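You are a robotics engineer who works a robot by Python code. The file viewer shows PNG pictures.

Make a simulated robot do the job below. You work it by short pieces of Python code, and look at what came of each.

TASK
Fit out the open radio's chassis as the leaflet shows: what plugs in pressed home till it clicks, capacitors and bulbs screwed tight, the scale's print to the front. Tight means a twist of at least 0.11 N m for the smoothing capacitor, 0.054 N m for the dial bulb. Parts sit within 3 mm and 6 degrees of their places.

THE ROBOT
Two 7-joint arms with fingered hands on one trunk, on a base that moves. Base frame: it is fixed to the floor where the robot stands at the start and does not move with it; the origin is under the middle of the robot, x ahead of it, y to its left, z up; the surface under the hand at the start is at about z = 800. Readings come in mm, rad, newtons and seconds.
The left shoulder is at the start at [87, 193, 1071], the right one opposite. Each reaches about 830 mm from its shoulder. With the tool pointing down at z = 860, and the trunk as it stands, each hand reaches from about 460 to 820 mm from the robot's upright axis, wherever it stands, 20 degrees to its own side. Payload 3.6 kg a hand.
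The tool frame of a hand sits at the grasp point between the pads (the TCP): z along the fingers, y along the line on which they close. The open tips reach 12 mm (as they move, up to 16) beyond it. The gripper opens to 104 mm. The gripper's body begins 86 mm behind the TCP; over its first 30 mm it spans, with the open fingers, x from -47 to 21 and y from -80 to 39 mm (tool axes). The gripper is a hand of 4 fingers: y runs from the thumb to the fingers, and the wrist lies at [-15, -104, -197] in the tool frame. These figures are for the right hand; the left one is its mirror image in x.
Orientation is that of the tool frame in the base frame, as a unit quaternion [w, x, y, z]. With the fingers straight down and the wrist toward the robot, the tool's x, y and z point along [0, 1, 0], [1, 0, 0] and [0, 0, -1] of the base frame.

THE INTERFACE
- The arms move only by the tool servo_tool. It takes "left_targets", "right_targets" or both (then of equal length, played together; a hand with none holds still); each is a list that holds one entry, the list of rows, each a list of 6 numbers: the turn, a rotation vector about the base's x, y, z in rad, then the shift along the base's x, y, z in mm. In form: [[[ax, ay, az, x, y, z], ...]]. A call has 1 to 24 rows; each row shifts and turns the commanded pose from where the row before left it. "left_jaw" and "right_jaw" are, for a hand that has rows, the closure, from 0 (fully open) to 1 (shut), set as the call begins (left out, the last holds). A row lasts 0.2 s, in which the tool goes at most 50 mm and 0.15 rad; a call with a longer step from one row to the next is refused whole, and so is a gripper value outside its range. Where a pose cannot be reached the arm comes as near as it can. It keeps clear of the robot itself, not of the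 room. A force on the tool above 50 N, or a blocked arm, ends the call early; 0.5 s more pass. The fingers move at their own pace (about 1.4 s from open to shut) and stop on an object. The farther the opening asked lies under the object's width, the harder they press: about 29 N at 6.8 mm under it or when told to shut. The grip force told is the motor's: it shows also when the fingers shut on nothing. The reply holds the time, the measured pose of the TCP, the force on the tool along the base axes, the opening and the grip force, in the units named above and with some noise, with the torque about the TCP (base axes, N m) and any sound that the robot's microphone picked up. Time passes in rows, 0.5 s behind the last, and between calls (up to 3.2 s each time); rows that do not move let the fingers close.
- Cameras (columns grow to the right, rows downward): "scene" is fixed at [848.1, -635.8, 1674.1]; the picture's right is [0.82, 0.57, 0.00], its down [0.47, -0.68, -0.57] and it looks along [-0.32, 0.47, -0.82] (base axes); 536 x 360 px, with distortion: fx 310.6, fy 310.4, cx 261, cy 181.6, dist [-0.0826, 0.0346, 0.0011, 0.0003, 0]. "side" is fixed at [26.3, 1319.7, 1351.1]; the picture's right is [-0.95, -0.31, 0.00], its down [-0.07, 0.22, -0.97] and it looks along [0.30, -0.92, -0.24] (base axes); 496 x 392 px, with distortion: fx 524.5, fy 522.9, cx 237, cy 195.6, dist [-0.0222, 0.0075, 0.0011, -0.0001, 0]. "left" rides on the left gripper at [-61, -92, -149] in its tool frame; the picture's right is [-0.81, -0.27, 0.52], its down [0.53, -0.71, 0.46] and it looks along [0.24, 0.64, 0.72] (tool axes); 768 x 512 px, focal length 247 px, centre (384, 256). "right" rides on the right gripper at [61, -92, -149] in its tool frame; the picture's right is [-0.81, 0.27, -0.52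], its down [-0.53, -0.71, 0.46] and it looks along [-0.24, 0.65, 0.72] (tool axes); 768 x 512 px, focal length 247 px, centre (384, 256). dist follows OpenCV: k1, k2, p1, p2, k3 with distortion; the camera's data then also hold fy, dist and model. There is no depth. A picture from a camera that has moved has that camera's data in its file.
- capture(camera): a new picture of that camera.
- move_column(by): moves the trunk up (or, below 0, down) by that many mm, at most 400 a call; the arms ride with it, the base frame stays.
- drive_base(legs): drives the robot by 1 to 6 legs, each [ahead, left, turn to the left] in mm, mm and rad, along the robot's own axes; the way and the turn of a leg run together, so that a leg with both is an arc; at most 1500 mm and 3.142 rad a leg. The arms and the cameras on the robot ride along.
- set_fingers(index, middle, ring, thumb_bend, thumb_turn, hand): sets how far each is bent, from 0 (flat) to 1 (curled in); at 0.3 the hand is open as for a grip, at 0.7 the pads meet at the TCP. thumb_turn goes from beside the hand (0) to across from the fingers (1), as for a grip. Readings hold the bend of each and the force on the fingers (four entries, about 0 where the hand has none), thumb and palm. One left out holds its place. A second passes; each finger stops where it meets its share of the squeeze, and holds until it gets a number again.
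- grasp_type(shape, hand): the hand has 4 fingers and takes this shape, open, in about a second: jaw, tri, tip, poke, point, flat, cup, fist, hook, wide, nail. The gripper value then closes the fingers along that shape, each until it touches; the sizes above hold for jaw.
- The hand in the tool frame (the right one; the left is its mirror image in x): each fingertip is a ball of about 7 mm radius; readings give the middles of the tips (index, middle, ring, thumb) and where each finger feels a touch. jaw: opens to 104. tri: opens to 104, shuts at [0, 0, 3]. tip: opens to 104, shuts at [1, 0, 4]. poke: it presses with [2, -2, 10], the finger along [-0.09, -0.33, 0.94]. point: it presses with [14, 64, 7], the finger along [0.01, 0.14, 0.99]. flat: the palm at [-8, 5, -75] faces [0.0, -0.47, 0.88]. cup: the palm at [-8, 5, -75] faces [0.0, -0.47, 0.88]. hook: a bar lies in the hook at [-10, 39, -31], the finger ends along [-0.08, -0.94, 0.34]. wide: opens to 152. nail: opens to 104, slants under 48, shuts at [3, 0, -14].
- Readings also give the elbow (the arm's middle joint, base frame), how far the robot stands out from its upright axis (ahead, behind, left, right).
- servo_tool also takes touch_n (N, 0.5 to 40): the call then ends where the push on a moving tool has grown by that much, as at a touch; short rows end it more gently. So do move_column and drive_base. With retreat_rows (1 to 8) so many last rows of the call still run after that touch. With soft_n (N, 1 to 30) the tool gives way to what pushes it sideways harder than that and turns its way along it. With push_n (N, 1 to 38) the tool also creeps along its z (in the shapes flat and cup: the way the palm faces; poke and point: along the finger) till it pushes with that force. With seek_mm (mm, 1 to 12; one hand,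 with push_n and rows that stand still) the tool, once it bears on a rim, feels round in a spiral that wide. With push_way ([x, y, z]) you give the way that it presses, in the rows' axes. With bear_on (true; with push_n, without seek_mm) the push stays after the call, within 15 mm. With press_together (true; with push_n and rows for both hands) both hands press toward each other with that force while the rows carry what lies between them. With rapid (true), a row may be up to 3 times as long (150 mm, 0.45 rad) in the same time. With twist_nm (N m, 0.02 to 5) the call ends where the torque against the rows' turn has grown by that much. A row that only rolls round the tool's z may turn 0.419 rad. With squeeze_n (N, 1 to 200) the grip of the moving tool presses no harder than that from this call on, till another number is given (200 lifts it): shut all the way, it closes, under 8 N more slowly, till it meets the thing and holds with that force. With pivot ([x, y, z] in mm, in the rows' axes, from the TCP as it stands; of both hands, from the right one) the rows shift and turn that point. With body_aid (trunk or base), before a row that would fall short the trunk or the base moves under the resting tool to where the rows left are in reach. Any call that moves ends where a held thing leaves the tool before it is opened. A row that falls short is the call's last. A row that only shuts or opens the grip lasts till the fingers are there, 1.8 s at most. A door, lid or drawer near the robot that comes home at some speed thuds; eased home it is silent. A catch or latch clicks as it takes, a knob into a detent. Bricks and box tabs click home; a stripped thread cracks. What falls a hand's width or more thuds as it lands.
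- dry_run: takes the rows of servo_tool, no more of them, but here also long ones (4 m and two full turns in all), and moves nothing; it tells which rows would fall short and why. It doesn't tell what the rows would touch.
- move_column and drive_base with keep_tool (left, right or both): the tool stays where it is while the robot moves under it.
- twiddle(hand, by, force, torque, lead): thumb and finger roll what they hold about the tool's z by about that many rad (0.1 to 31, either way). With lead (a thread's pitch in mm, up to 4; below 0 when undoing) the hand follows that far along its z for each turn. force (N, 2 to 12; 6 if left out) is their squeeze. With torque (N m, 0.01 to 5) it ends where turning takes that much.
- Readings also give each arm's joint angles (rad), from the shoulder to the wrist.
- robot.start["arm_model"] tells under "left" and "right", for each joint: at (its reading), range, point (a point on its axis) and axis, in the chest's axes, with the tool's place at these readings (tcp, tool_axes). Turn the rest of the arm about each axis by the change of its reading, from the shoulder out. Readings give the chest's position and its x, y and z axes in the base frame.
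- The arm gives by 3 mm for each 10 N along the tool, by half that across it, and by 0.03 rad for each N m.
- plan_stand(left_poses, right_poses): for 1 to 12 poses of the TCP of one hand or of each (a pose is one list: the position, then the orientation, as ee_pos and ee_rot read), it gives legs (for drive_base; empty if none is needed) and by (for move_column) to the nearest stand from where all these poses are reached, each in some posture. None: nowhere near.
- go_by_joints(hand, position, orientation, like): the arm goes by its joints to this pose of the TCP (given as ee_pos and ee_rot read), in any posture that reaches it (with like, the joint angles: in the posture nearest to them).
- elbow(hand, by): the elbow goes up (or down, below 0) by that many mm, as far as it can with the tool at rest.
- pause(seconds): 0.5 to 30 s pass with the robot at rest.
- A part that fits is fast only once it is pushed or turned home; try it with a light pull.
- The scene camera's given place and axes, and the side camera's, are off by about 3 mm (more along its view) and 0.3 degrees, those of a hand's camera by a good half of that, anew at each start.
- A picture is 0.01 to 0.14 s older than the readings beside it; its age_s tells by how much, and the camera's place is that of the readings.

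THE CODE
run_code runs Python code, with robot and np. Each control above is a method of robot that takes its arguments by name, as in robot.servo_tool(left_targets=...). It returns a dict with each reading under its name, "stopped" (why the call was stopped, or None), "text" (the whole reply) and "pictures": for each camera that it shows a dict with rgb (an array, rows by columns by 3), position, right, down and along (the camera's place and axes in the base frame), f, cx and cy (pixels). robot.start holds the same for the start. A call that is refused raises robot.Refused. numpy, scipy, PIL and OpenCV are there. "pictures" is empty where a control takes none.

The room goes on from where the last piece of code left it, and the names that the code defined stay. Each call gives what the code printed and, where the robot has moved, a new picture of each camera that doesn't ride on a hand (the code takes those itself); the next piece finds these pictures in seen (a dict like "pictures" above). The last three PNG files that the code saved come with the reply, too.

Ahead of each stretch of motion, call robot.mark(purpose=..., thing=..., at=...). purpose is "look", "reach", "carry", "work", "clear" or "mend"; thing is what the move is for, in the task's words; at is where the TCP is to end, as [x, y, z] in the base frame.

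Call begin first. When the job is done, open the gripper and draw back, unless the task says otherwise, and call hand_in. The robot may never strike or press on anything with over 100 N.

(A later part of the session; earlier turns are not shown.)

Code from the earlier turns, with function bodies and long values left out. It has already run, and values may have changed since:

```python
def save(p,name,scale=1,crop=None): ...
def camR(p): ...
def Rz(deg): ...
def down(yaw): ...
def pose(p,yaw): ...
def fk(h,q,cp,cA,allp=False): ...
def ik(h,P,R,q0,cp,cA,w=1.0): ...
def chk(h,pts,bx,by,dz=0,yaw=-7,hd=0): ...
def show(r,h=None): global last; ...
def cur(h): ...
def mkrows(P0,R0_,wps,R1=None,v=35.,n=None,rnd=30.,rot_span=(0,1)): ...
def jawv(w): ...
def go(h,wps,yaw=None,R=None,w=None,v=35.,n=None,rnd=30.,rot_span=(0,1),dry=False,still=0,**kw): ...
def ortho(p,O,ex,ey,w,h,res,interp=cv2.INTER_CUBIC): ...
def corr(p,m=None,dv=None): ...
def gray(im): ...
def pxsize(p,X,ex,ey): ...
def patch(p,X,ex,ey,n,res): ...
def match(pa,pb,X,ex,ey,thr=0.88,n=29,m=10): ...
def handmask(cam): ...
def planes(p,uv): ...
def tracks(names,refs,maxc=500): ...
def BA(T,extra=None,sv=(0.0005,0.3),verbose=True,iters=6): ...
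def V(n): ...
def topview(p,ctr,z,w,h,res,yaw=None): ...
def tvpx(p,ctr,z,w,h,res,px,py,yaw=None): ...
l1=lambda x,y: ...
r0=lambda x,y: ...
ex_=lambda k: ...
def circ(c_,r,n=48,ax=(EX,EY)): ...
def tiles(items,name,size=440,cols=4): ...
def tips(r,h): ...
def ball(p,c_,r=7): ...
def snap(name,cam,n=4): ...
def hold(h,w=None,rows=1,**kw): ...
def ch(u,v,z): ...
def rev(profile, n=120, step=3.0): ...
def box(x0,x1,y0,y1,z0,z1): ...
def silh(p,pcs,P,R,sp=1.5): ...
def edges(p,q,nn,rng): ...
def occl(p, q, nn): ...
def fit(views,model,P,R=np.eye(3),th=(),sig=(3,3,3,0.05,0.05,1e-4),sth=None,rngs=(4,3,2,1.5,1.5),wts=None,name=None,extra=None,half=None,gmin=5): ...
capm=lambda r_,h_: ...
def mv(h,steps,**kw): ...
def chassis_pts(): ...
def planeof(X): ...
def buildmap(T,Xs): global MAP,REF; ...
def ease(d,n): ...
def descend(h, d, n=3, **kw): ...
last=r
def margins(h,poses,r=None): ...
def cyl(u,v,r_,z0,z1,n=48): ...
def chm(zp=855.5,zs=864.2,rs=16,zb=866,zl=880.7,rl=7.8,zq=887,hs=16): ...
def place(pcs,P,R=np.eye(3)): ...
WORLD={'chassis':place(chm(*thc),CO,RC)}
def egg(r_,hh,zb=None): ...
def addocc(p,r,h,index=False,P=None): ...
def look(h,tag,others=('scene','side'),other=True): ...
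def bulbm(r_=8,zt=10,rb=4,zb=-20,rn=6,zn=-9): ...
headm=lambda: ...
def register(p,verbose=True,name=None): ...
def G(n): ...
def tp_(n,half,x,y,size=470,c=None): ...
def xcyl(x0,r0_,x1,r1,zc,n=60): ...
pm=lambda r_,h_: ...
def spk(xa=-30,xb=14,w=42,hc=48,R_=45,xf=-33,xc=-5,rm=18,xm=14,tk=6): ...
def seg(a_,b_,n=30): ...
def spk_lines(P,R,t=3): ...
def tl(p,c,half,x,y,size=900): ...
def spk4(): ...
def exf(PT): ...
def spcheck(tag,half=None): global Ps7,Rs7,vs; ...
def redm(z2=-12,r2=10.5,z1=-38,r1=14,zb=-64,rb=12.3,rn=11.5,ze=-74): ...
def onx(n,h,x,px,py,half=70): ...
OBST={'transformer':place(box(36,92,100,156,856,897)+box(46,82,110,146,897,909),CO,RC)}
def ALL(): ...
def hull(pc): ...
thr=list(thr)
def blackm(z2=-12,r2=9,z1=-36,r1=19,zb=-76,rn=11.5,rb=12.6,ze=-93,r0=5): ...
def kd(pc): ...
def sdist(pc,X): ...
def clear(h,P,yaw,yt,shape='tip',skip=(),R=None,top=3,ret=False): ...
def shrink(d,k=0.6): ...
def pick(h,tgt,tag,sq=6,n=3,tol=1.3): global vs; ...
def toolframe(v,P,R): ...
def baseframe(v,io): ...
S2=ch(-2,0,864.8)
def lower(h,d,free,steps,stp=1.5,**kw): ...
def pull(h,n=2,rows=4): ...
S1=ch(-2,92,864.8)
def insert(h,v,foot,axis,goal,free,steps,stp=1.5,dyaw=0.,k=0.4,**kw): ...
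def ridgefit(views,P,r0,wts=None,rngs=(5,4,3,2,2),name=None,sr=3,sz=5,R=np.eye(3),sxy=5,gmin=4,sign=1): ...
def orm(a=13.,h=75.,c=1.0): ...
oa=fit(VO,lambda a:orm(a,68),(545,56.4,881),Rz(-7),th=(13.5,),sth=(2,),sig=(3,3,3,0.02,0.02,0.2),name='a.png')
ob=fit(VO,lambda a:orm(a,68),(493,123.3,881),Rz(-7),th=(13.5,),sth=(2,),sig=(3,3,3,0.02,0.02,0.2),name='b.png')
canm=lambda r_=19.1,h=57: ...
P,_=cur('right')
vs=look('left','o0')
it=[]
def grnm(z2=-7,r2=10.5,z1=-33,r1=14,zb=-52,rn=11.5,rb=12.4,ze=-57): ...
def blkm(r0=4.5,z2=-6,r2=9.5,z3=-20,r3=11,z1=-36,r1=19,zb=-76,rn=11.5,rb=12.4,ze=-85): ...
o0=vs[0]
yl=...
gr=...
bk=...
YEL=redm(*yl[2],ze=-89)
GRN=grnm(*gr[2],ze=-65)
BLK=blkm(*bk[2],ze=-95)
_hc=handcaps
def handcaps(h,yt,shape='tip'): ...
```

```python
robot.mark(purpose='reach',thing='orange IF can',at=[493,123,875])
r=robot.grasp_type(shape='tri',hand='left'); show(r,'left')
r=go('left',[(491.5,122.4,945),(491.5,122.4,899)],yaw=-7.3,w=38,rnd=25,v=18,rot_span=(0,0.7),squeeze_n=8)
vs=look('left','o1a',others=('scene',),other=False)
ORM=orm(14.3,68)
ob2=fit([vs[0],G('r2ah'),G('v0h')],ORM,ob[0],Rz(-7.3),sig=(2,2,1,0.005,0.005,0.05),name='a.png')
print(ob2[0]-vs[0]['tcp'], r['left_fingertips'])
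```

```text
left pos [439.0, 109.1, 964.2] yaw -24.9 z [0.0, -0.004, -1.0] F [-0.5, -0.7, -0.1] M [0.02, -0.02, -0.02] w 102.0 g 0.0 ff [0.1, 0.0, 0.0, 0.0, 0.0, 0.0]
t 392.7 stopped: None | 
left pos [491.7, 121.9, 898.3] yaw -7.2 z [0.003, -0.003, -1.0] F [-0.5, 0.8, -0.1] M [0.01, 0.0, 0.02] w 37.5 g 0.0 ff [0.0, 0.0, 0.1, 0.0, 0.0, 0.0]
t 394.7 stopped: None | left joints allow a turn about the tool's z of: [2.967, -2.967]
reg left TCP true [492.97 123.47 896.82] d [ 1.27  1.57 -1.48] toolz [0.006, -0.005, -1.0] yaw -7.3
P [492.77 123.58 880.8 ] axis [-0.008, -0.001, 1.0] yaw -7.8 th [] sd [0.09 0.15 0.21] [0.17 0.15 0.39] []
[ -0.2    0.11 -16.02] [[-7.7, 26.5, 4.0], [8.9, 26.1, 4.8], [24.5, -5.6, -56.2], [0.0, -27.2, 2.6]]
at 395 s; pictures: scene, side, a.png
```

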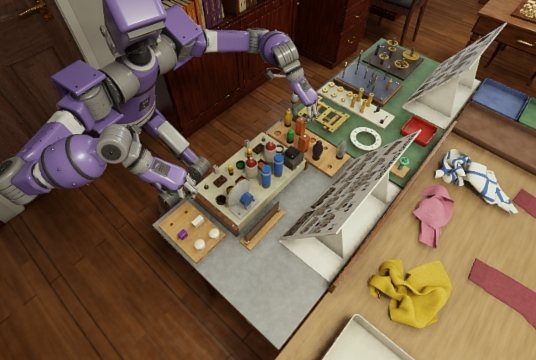

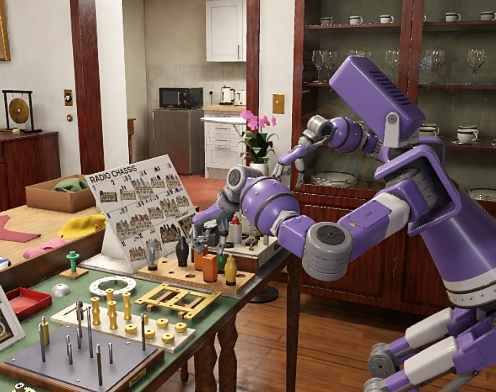

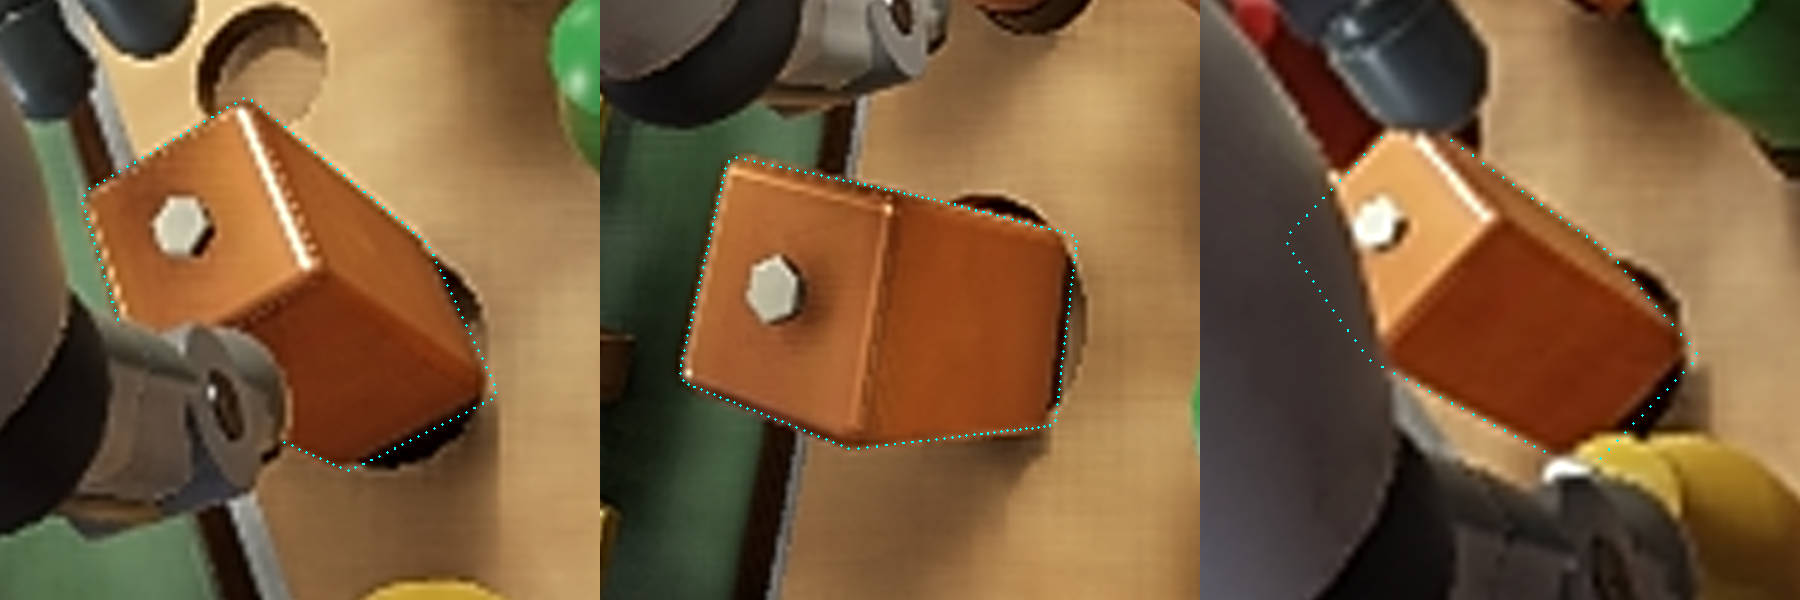

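```python
r=pick('left',(492.8,123.4,874.5),'o1b',sq=8)
o=fit([vs[0]],orm(14.3,65),ob2[0],ob2[1],sig=(1,1,0.3,0.02,0.02,0.05),name='a.png')
io=toolframe(vs[0],o[0],o[1]); print(io[0])
```

```text
left pos [492.9, 123.4, 876.3] yaw -7.1 z [0.004, -0.002, -1.0] F [0.4, -0.1, -0.1] M [-0.01, 0.0, -0.01] w 37.8 g 0.0 ff [0.0, 0.0, 0.1, 0.0, 0.0, 0.0]
t 395.6 stopped: None | left joints allow a turn about the tool's z of: [2.967, -2.967]
reg left TCP true [493.   124.95 875.72] d [ 0.1   1.55 -0.58] toolz [0.007, -0.004, -1.0] yaw -7.3
left over [-0.2  -1.55 -1.22]
left pos [493.3, 122.9, 875.5] yaw -7.1 z [0.004, -0.002, -1.0] F [0.0, -0.2, -0.1] M [-0.01, 0.05, -0.01] w 26.8 g 8.1 ff [4.0, 3.3, 0.1, 0.1, 7.3, 0.1]
t 398.0 stopped: None | left joints allow a turn about the tool's z of: [2.967, -2.967]
[[-8.6, 20.0, 4.1], [7.8, 19.9, 4.0], [25.3, -3.5, -65.8], [-0.1, -20.8, 3.8]]
reg left TCP true [493.82 124.07 874.95] d [ 0.52  1.17 -0.55] toolz [0.006, -0.005, -1.0] yaw -7.3
P [492.86 123.75 880.83] axis [-0.003, 0.006, 1.0] yaw -7.2 th [] sd [0.32 0.29 0.29] [0.32 0.3  0.88] []
[-0.47 -0.87 -5.88]
at 398 s; pictures: scene, side, a.png
```

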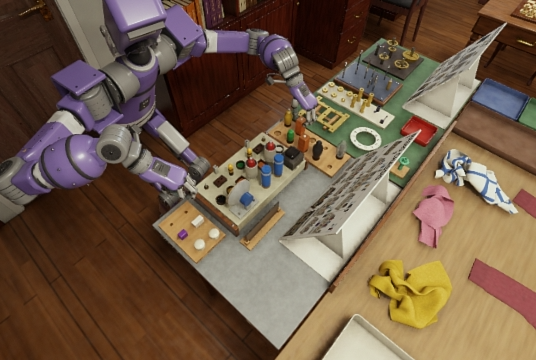

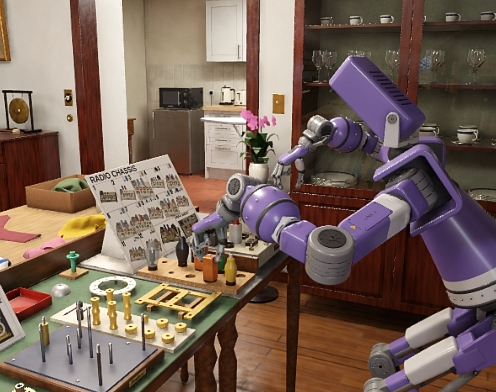

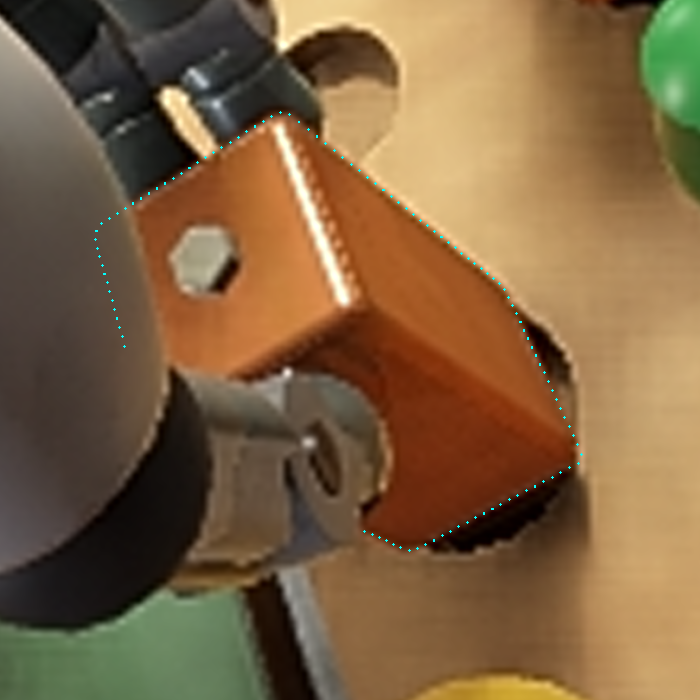

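```python
del OBST['or2']
for z in (970,950,935,927): clear('left',ch(-2,-46,z),-7,21,'tri')
robot.mark(purpose='carry',thing='orange IF can',at=[float(x) for x in ch(-2,-46,927)])
P,_=cur('left'); T=ch(-2,-46,950)+[0,-0.5,0]
r=go('left',[P+[0,0,60],(480,70,1028),(T[0],T[1],1032),T],yaw=-7,rnd=35,v=30)
vs=look('left','o1c')
P,R=baseframe(vs[0],io); print(P,R[:,2])
def orm2(a=14.3,h=65,b=12.3,hb=76): return orm(a,h)+box(-b,b,-b,b,-hb,-h)
o=fit(vs[:3],orm2,P,R,th=(14.3,65,12.3,76),sth=(0.2,1.5,1,3),sig=(2,2,1,0.03,0.03,0.03),name='a.png',wts=[1,0.8,0.4])
goal=ch(-2,-46,856.5); print('foot',o[0]-o[1][:,2]*o[2][3],goal)
tiles([(p,ch(-2,-46,885),60*p['f']/((ch(-2,-46,885)-p['position'])@camR(p)[2]),None) for p in vs[:2]],'b.png',900,2)
```

```text
yaw -7 yt 21 [(30.8, 'spk', 'index'), (40.4, 'cap2', 'middle'), (40.6, 'red2', 'middle')]
  yaw -7 yt 21 [(20.3, 'spk', 'index'), (30.8, 'red2', 'middle'), (31.1, 'cap2', 'middle')]
  yaw -7 yt 21 [(13.2, 'spk', 'index'), (22.7, 'can2', 'middle'), (24.7, 'red2', 'ring')]
  yaw -7 yt 21 [(10.3, 'spk', 'index'), (17.8, 'red2', 'ring'), (18.7, 'can2', 'middle')]
left pos [470.6, -213.4, 949.3] yaw -7.1 z [-0.006, -0.002, -1.0] F [0.5, -0.2, -0.9] M [0.01, 0.01, -0.04] w 25.9 g 7.9 ff [3.5, 3.4, 0.1, 0.1, 6.7, 0.0]
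t 403.1 stopped: None | left joints allow a turn about the tool's z of: [2.443, -1.745]
reg left TCP true [ 471.33 -211.13  949.15] d [ 0.73  2.27 -0.15] toolz [-0.001, -0.004, -1.0] yaw -7.1
[ 470.42 -211.47  955.03] [0. 0. 1.]
P [ 469.82 -211.04  955.02] axis [-0.011, 0.006, 1.0] yaw -6.4 th [14.3  65.   10.89 74.87] sd [0.47 0.38 0.5 ] [0.38 0.53 0.73] [0.11 0.94 0.44 1.23]
foot [ 470.63 -211.53  880.15] [ 472.15 -210.43  856.5 ]
at 403 s; pictures: scene, side, a.png, b.png
```

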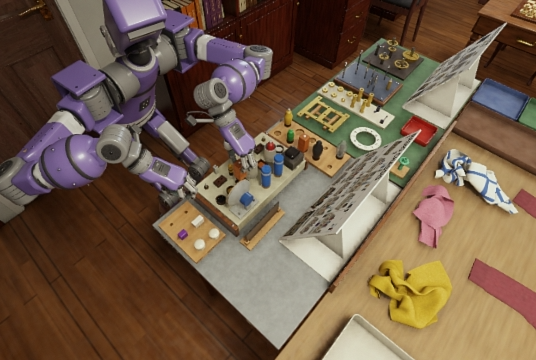

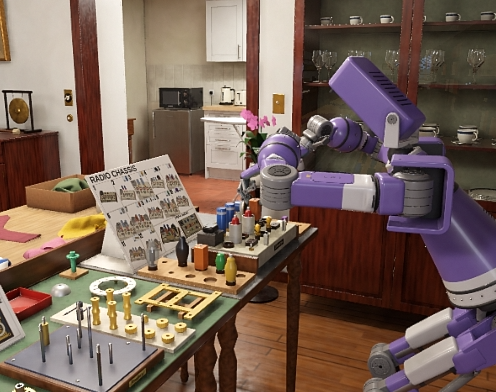

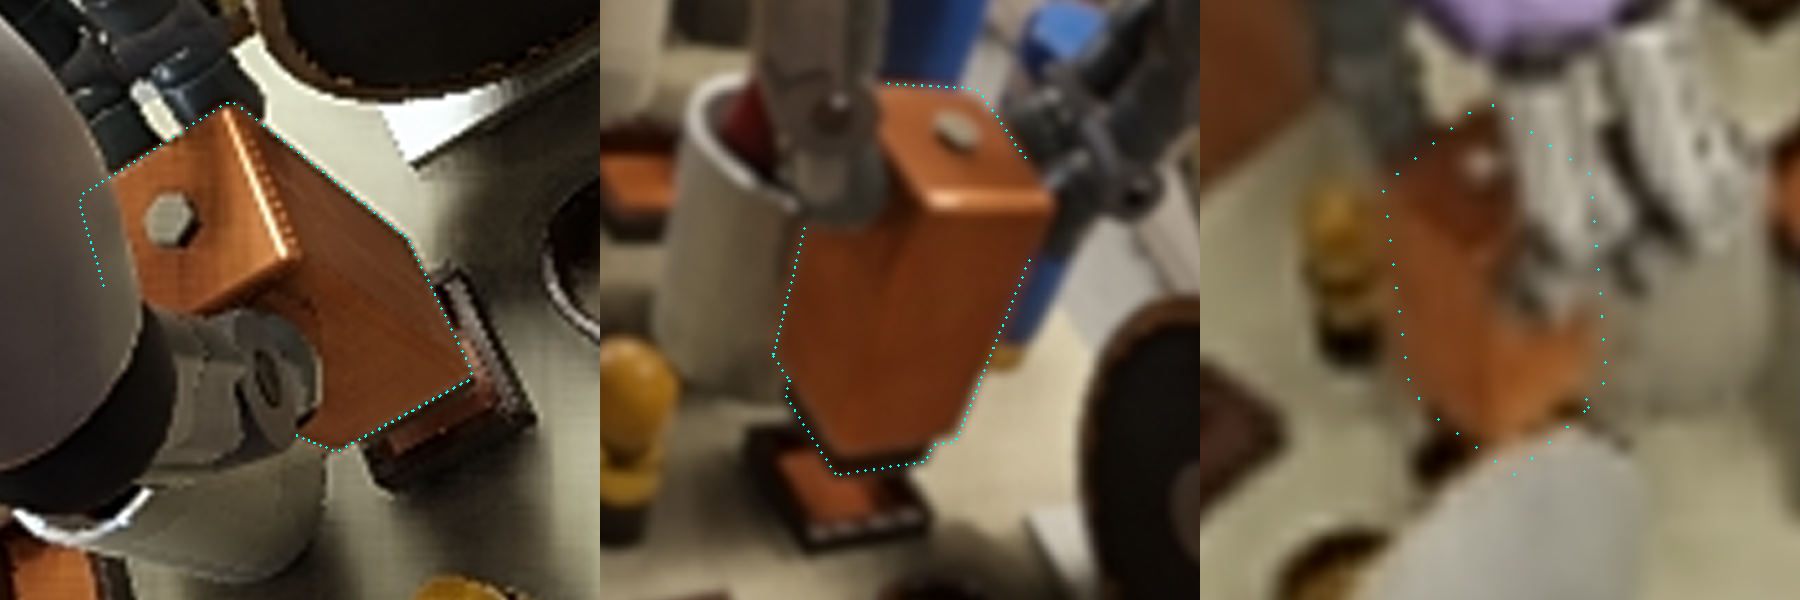

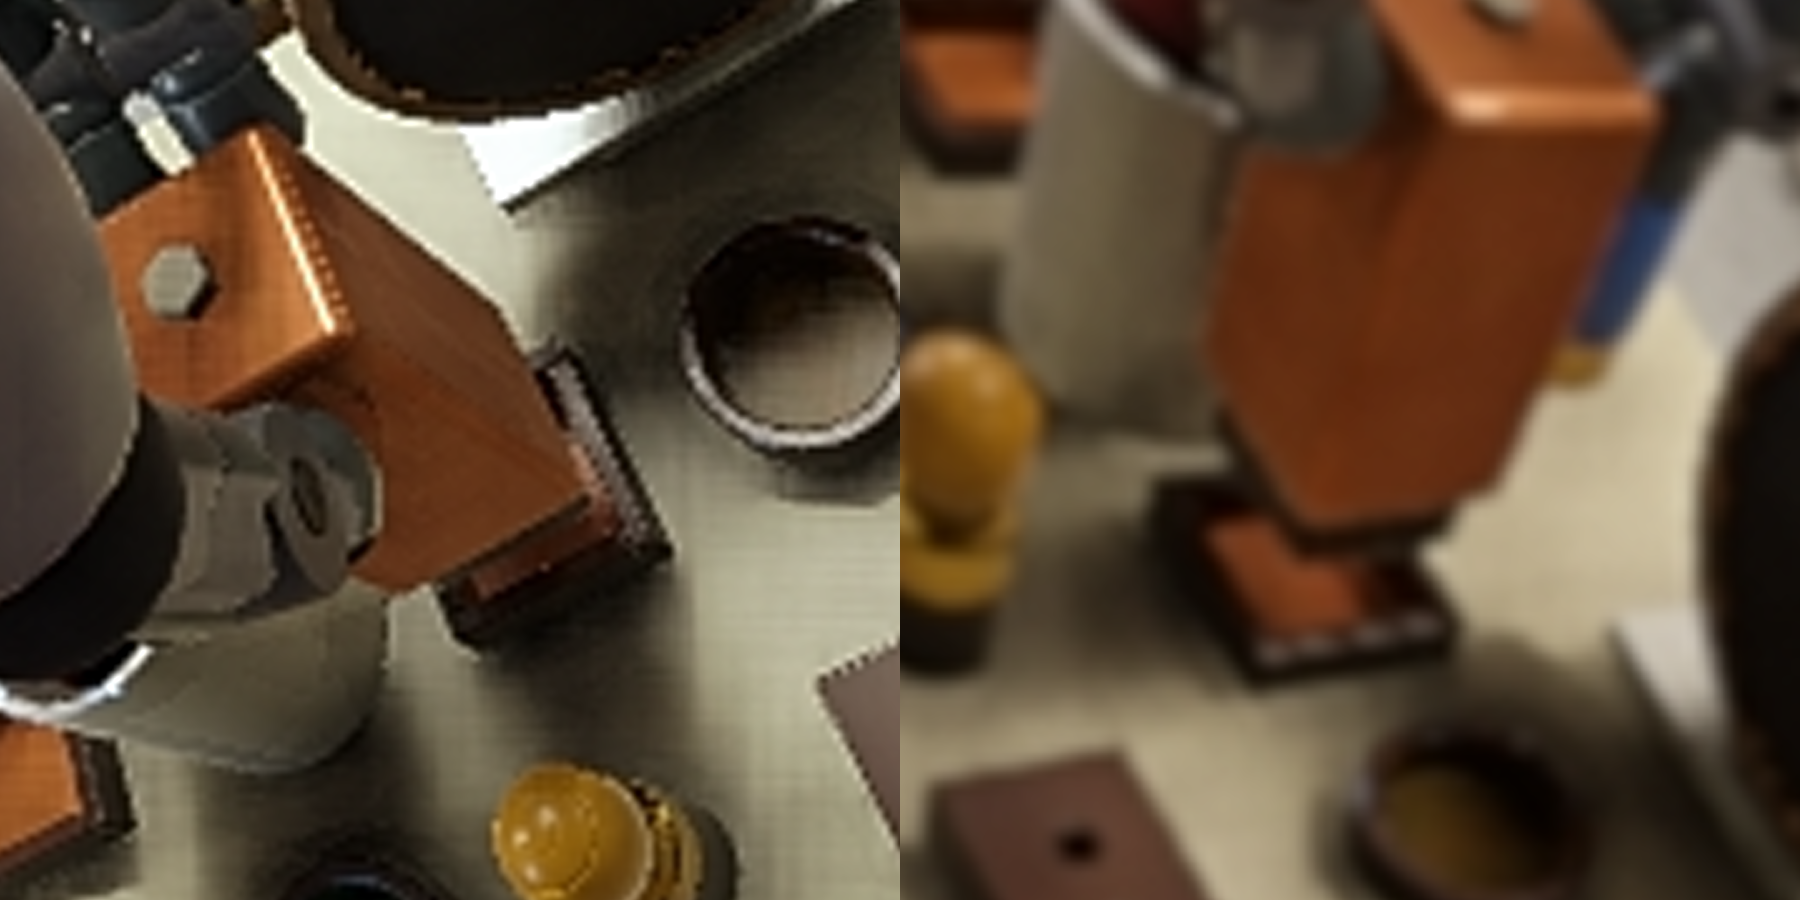

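```python
robot.mark(purpose='work',thing='orange IF can',at=[float(x) for x in ch(-2,-46,926)])
P,R,th=o; io=toolframe(vs[0],P,R); foot=P-R[:,2]*75; z0=last['left_ee_pos'][2]
r=insert('left',vs[0],foot,np.array([0,0,1.]),goal,11,11,touch_n=3.5)
print('sank',z0-r['left_ee_pos'][2])
vs=look('left','o1d')
P,R=baseframe(vs[0],io); print(P,R[:,2])
o=fit(vs[:3],orm(14.3,65),P,R,sig=(2,2,1,0.03,0.03,0.03),name='a.png',wts=[1,0.8,0.4])
print('foot',o[0]-o[1][:,2]*75,goal)
```

```text
left pos [471.9, -212.0, 926.3] yaw -7.1 z [-0.003, -0.003, -1.0] F [0.4, -0.4, -0.6] M [-0.01, -0.04, -0.01] w 26.8 g 8.1 ff [3.5, 4.1, 0.0, 0.1, 7.2, 0.0]
t 406.5 stopped: stopped in row 14 (left hand): the force on the tool changed by as much as was asked; the commanded pose now lies on the row's line, as far along as the tool got | left joints allow a turn about the tool's z of: [2.443, -1.745] / heard: snap / stopped in row 14 (left hand): the force on the tool changed by as much as was asked; the commanded pose now lies on the row's line, as far along as the tool got
sank 23.0
reg left TCP true [ 472.93 -210.24  925.57] d [ 1.03  1.76 -0.73] toolz [-0.0, -0.005, -1.0] yaw -7.1
[ 471.41 -210.14  931.43] [-0.01  0.01  1.  ]
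P [ 471.22 -210.31  931.83] axis [-0.018, -0.003, 1.0] yaw -7.2 th [] sd [0.5  0.34 0.53] [0.34 0.35 0.77] []
foot [ 472.57 -210.07  856.84] [ 472.15 -210.43  856.5 ]
at 407 s; pictures: scene, side, a.png
```

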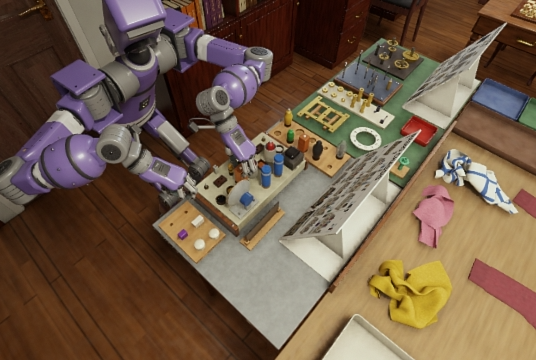

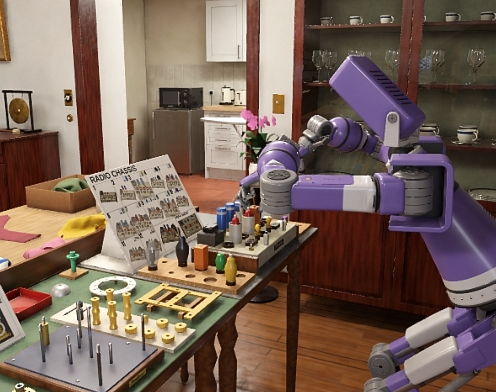

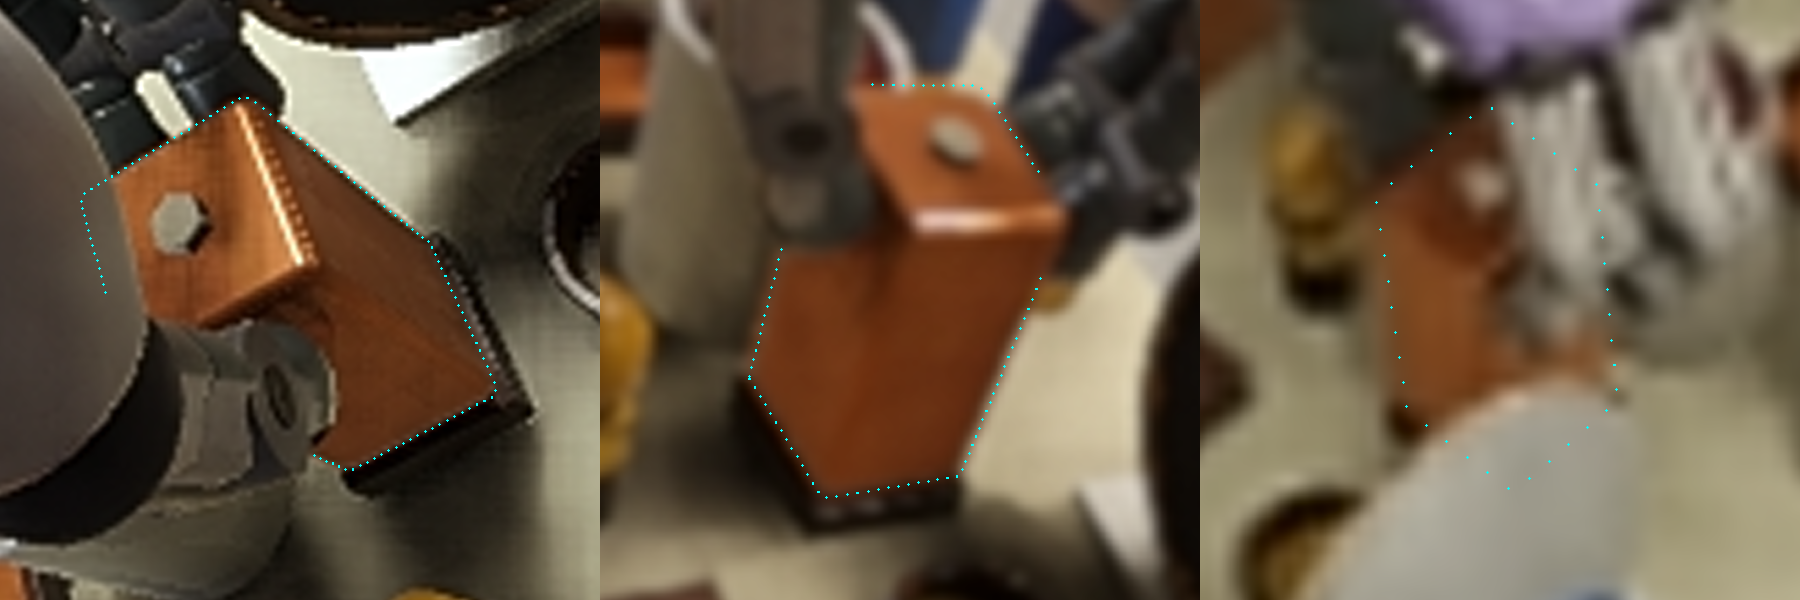

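```python
z0=last['left_ee_pos'][2]; r=pull('left')
assert r['left_ee_pos'][2]-z0<3 and r['left_ft_force'][2]<-1.0
WORLD['orR']=place(orm(14.3,66),ch(-2,-46,931.7),Rz(-7))
robot.mark(purpose='clear',thing='orange IF can',at=[472,-210,975])
r=hold('left',w=37)
robot.mark(purpose='reach',thing='orange IF can',at=[544.6,56.6,875])
P,_=cur('left')
r=go('left',[P+[0,0,55],(543.6,55.2,975),(543.6,55.2,899)],yaw=-7.3,rnd=30,v=32)
vs=look('left','o2a',others=('scene',),other=False)
oa2=fit([vs[0],G('r2ah'),G('v0h')],orm(14.3,66),oa[0],Rz(-7.3),sig=(2,2,1,0.005,0.005,0.05),name='a.png')
print(oa2[0]-vs[0]['tcp'], r['left_fingertips'])
clear('left',(oa2[0][0],oa2[0][1],875),-7.3,25.5,'tri',skip=('or1',))
```

```text
left pos [472.0, -212.1, 926.7] yaw -7.1 z [-0.006, -0.002, -1.0] F [0.1, -0.3, -3.6] M [-0.01, -0.05, 0.01] w 26.7 g 8.4 ff [3.1, 3.6, 0.0, 0.0, 7.0, 0.0]
t 407.5 stopped: None | left joints allow a turn about the tool's z of: [2.443, -1.745]
rose 0.4 mm, force z -3.6
left pos [472.8, -210.8, 928.1] yaw -7.1 z [-0.006, -0.002, -1.0] F [0.1, -0.2, 0.6] M [-0.03, 0.01, 0.0] w 36.0 g 0.1 ff [0.0, 0.1, 0.1, 0.0, 0.0, 0.0]
t 408.9 stopped: None | left joints allow a turn about the tool's z of: [2.443, -1.745]
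left pos [543.5, 55.7, 899.4] yaw -7.1 z [0.001, 0.001, -1.0] F [-1.0, -0.2, -0.1] M [0.03, -0.01, -0.01] w 36.8 g 0.1 ff [0.0, 0.1, 0.0, 0.1, 0.0, 0.0]
t 412.5 stopped: None | left joints allow a turn about the tool's z of: [1.92, -2.443]
reg left TCP true [543.82  56.47 898.17] d [ 0.32  0.77 -1.23] toolz [0.004, -0.002, -1.0] yaw -7.2
P [544.61  56.59 881.37] axis [-0.004, 0.0, 1.0] yaw -7.3 th [] sd [0.18 0.13 0.32] [0.14 0.16 0.42] []
[  0.79   0.12 -16.81] [[-8.8, 24.6, 4.4], [9.2, 25.3, 3.8], [25.3, -7.1, -55.9], [0.7, -25.5, 3.0]]
  yaw -7.3 yt 25.5 [(6.0, 'blk', 'middle'), (15.9, 'grn', 'thumb'), (54.8, 'transformer', 'index')]
at 413 s; pictures: scene, side, a.png
```

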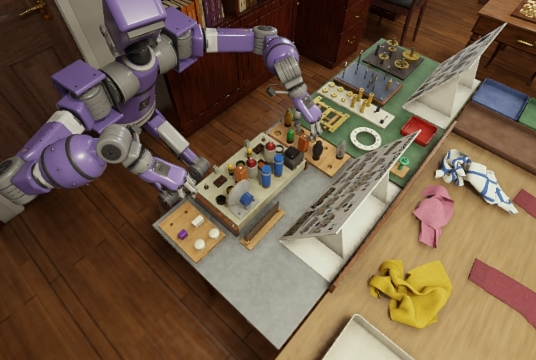

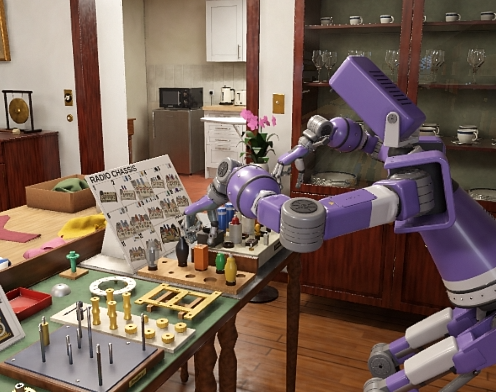

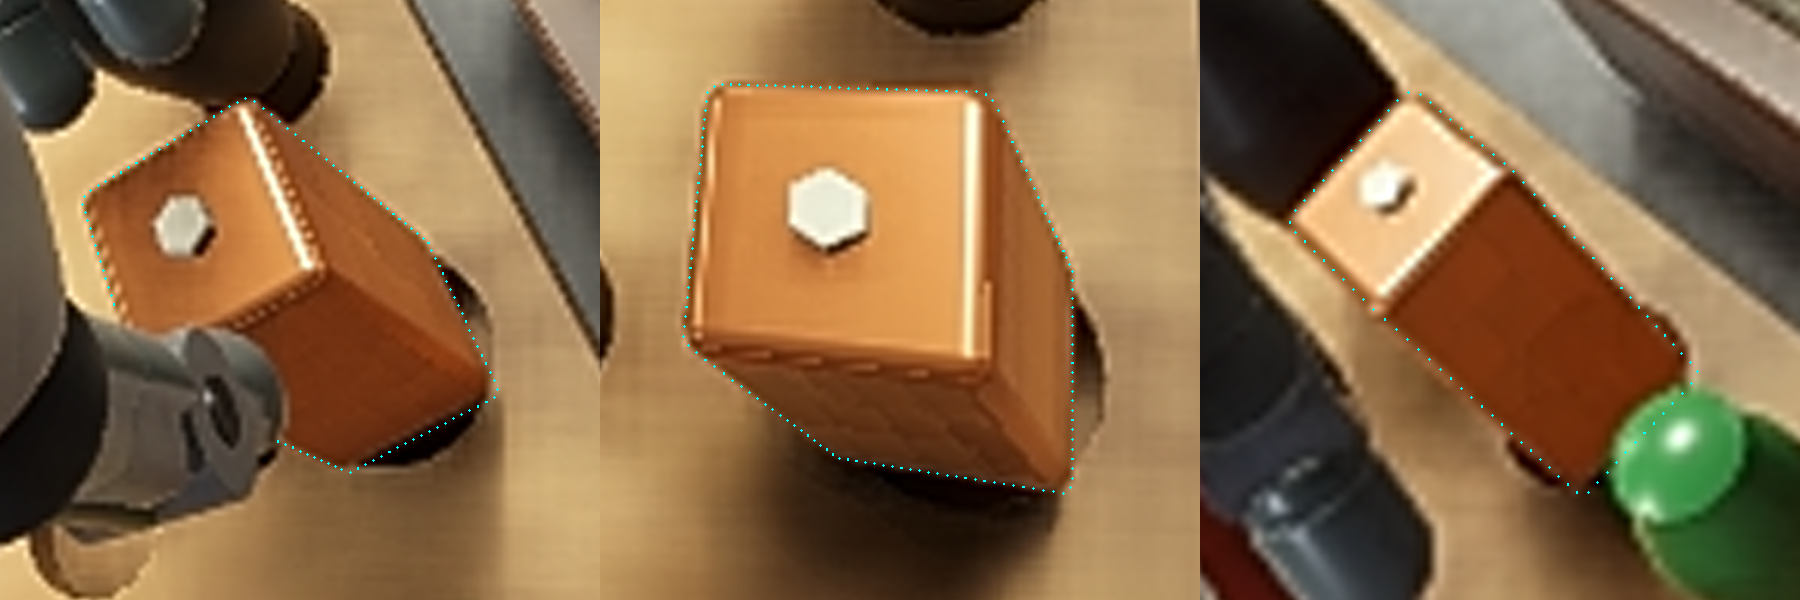

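```python
r=pick('left',(544.8,56.6,875.3),'o2b',sq=8,tol=1.7)
o=fit([vs[0]],orm(14.3,65),oa2[0],oa2[1],sig=(1,1,0.3,0.02,0.02,0.05),name='b.png')
io=toolframe(vs[0],o[0],o[1]); print(io[0])
assert 24<r['left_width']<29.5 and abs(o[1][2,2])>0.998
del OBST['or1']
robot.mark(purpose='carry',thing='orange IF can',at=[float(x) for x in ch(-2,46,926)])
P,_=cur('left'); T=ch(-2,46,949)+[0.3,-0.7,0]
r=go('left',[P+[0,0,60],(528,35,1028),(T[0],T[1],1032),T],yaw=-7,rnd=32,v=28)
vs=look('left','o2c')
P,R=baseframe(vs[0],io); print(P,R[:,2])
o=fit(vs[:3],orm(14.3,65),P,R,sig=(2,2,1,0.03,0.03,0.03),name='a.png',wts=[1,0.8,0.4])
goal=ch(-2,46,856.5); print('foot',o[0]-o[1][:,2]*75,goal)
```

```text
left pos [543.0, 54.8, 876.9] yaw -7.1 z [0.001, 0.001, -1.0] F [-0.1, 0.0, 1.2] M [0.01, -0.02, -0.01] w 36.8 g 0.0 ff [0.0, 0.0, 0.0, 0.0, 0.0, 0.1]
t 413.6 stopped: None | left joints allow a turn about the tool's z of: [1.92, -2.443]
reg left TCP true [544.09  56.57 876.47] d [ 1.09  1.77 -0.43] toolz [0.003, -0.003, -1.0] yaw -7.3
left over [ 0.71  0.03 -1.17]
left pos [542.9, 54.8, 876.5] yaw -7.1 z [0.001, 0.001, -1.0] F [0.7, -0.3, -0.7] M [0.0, 0.02, -0.01] w 27.9 g 7.8 ff [2.9, 3.4, 0.0, 0.0, 6.5, 0.0]
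t 414.9 stopped: None | left joints allow a turn about the tool's z of: [1.92, -2.443]
[[-9.4, 20.5, 4.0], [9.4, 20.4, 3.1], [24.9, -7.1, -61.3], [-0.3, -21.3, 2.3]]
reg left TCP true [543.98  56.59 876.12] d [ 1.08  1.79 -0.38] toolz [0.004, -0.003, -1.0] yaw -7.3
P [543.12  57.01 881.23] axis [-0.025, -0.003, 1.0] yaw -7.3 th [] sd [0.32 0.32 0.29] [0.34 0.31 0.91] []
[ 0.3  -0.89 -5.11]
left pos [484.5, -119.6, 948.6] yaw -7.1 z [0.002, 0.004, -1.0] F [0.8, 0.5, -0.2] M [0.04, 0.01, 0.01] w 27.8 g 8.2 ff [3.0, 3.5, 0.0, 0.0, 6.5, 0.1]
t 418.9 stopped: None | left joints allow a turn about the tool's z of: [2.443, -2.269]
reg left TCP true [ 485.88 -118.82  947.75] d [ 1.38  0.78 -0.85] toolz [0.004, -0.001, -1.0] yaw -7.2
[ 485.02 -118.41  952.86] [-0.03 -0.01  1.  ]
P [ 484.73 -118.59  952.77] axis [-0.029, -0.013, 1.0] yaw -6.6 th [] sd [0.37 0.35 0.34] [0.35 0.33 0.79] []
foot [ 486.86 -117.6   877.8 ] [ 483.31 -119.11  856.5 ]
at 419 s; pictures: scene, side, b.png, a.png
```

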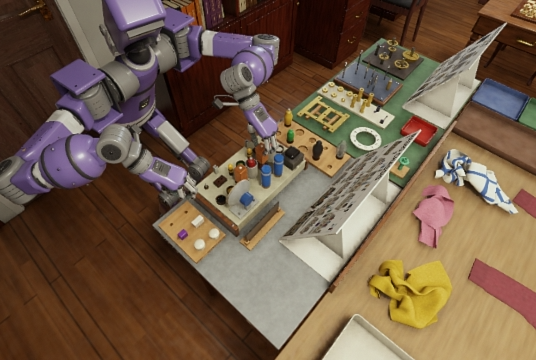

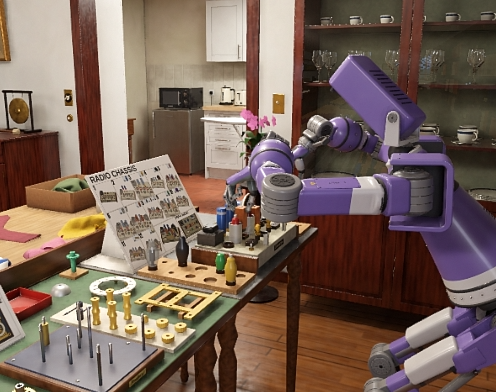

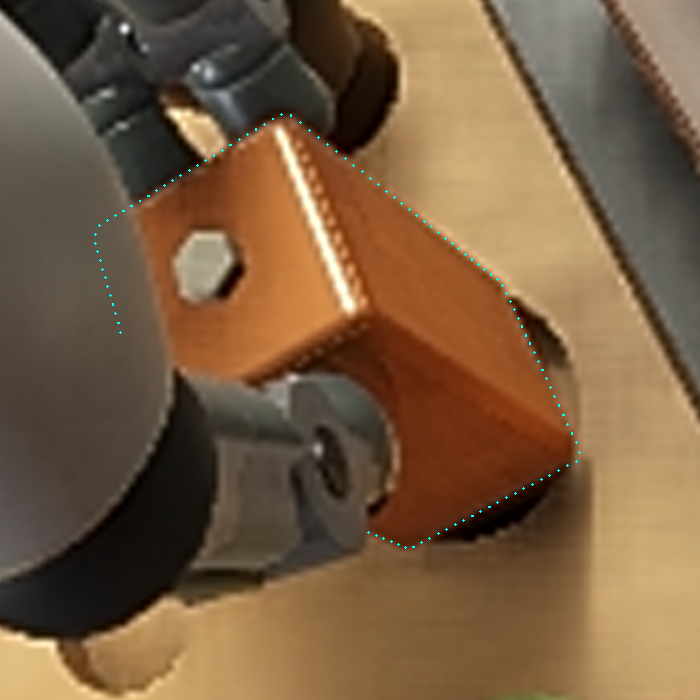

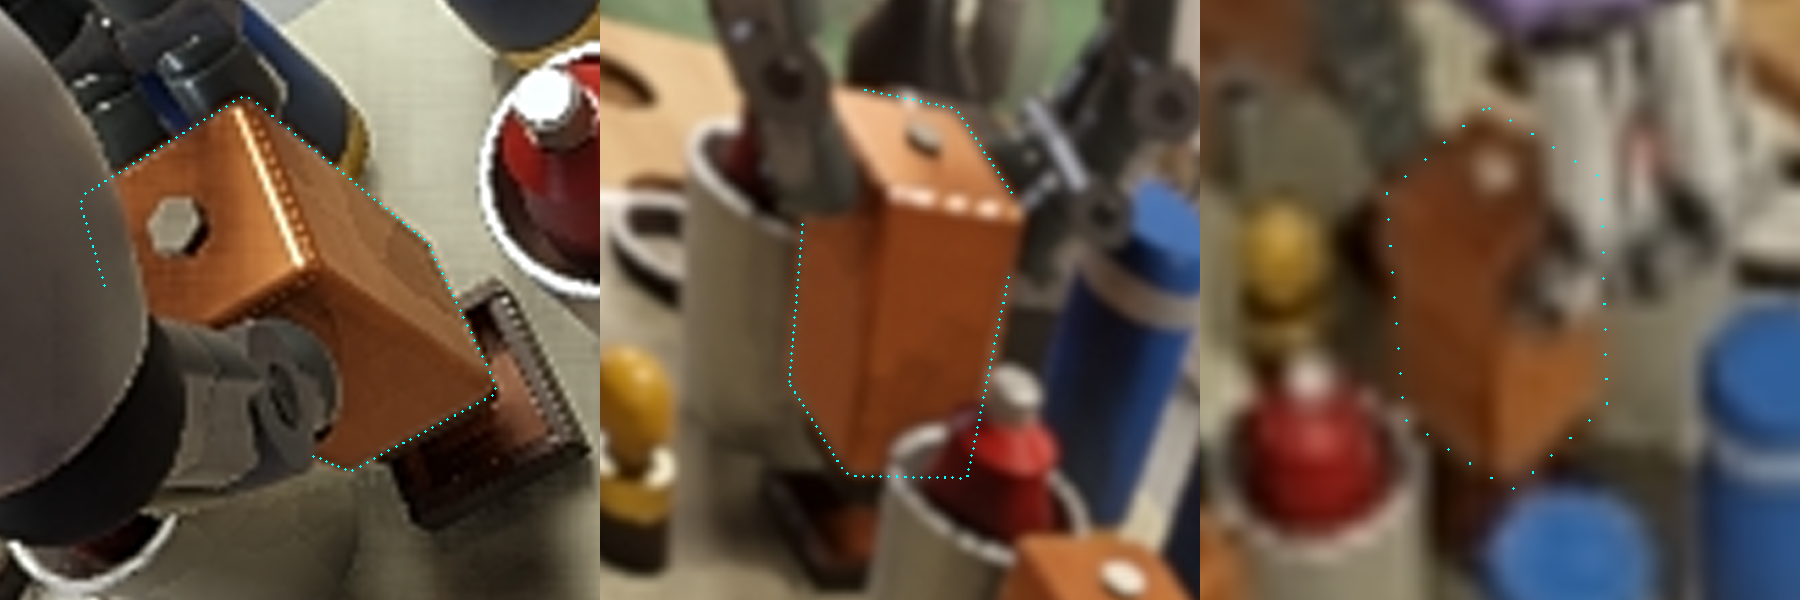

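```python
robot.mark(purpose='work',thing='orange IF can',at=[float(x) for x in ch(-2,46,926)])
P,R,th=o; io=toolframe(vs[0],P,R); foot=P-R[:,2]*75; z0=last['left_ee_pos'][2]
r=insert('left',vs[0],foot,R[:,2],goal,9,11,touch_n=3.5,k=0.3)
print('sank',z0-r['left_ee_pos'][2])
vs=look('left','o2d')
P,R=baseframe(vs[0],io); print(P,R[:,2])
o=fit(vs[:3],orm(14.3,65),P,R,sig=(2,2,1,0.03,0.03,0.03),name='a.png',wts=[1,0.8,0.4])
print('foot',o[0]-o[1][:,2]*75,goal)
```

```text
left pos [482.9, -120.8, 927.2] yaw -7.2 z [-0.025, -0.011, -1.0] F [0.7, -1.1, -0.7] M [-0.01, -0.05, -0.02] w 27.7 g 8.2 ff [3.2, 4.0, 0.0, 0.0, 6.4, 0.0]
t 422.0 stopped: stopped in row 13 (left hand): the force on the tool changed by as much as was asked; the commanded pose now lies on the row's line, as far along as the tool got | left joints allow a turn about the tool's z of: [2.443, -2.269] / heard: snap / stopped in row 13 (left hand): the force on the tool changed by as much as was asked; the commanded pose now lies on the row's line, as far along as the tool got
sank 21.399999999999977
reg left TCP true [ 483.77 -119.69  927.11] d [ 0.87  1.11 -0.09] toolz [-0.026, -0.012, -1.0] yaw -7.2
[ 482.76 -119.4   932.16] [ 0. -0.  1.]
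P [ 482.81 -119.22  931.95] axis [-0.011, -0.004, 1.0] yaw -6.8 th [] sd [0.38 0.35 0.38] [0.36 0.32 0.78] []
foot [ 483.64 -118.92  856.96] [ 483.31 -119.11  856.5 ]
at 422 s; pictures: scene, side, a.png
```

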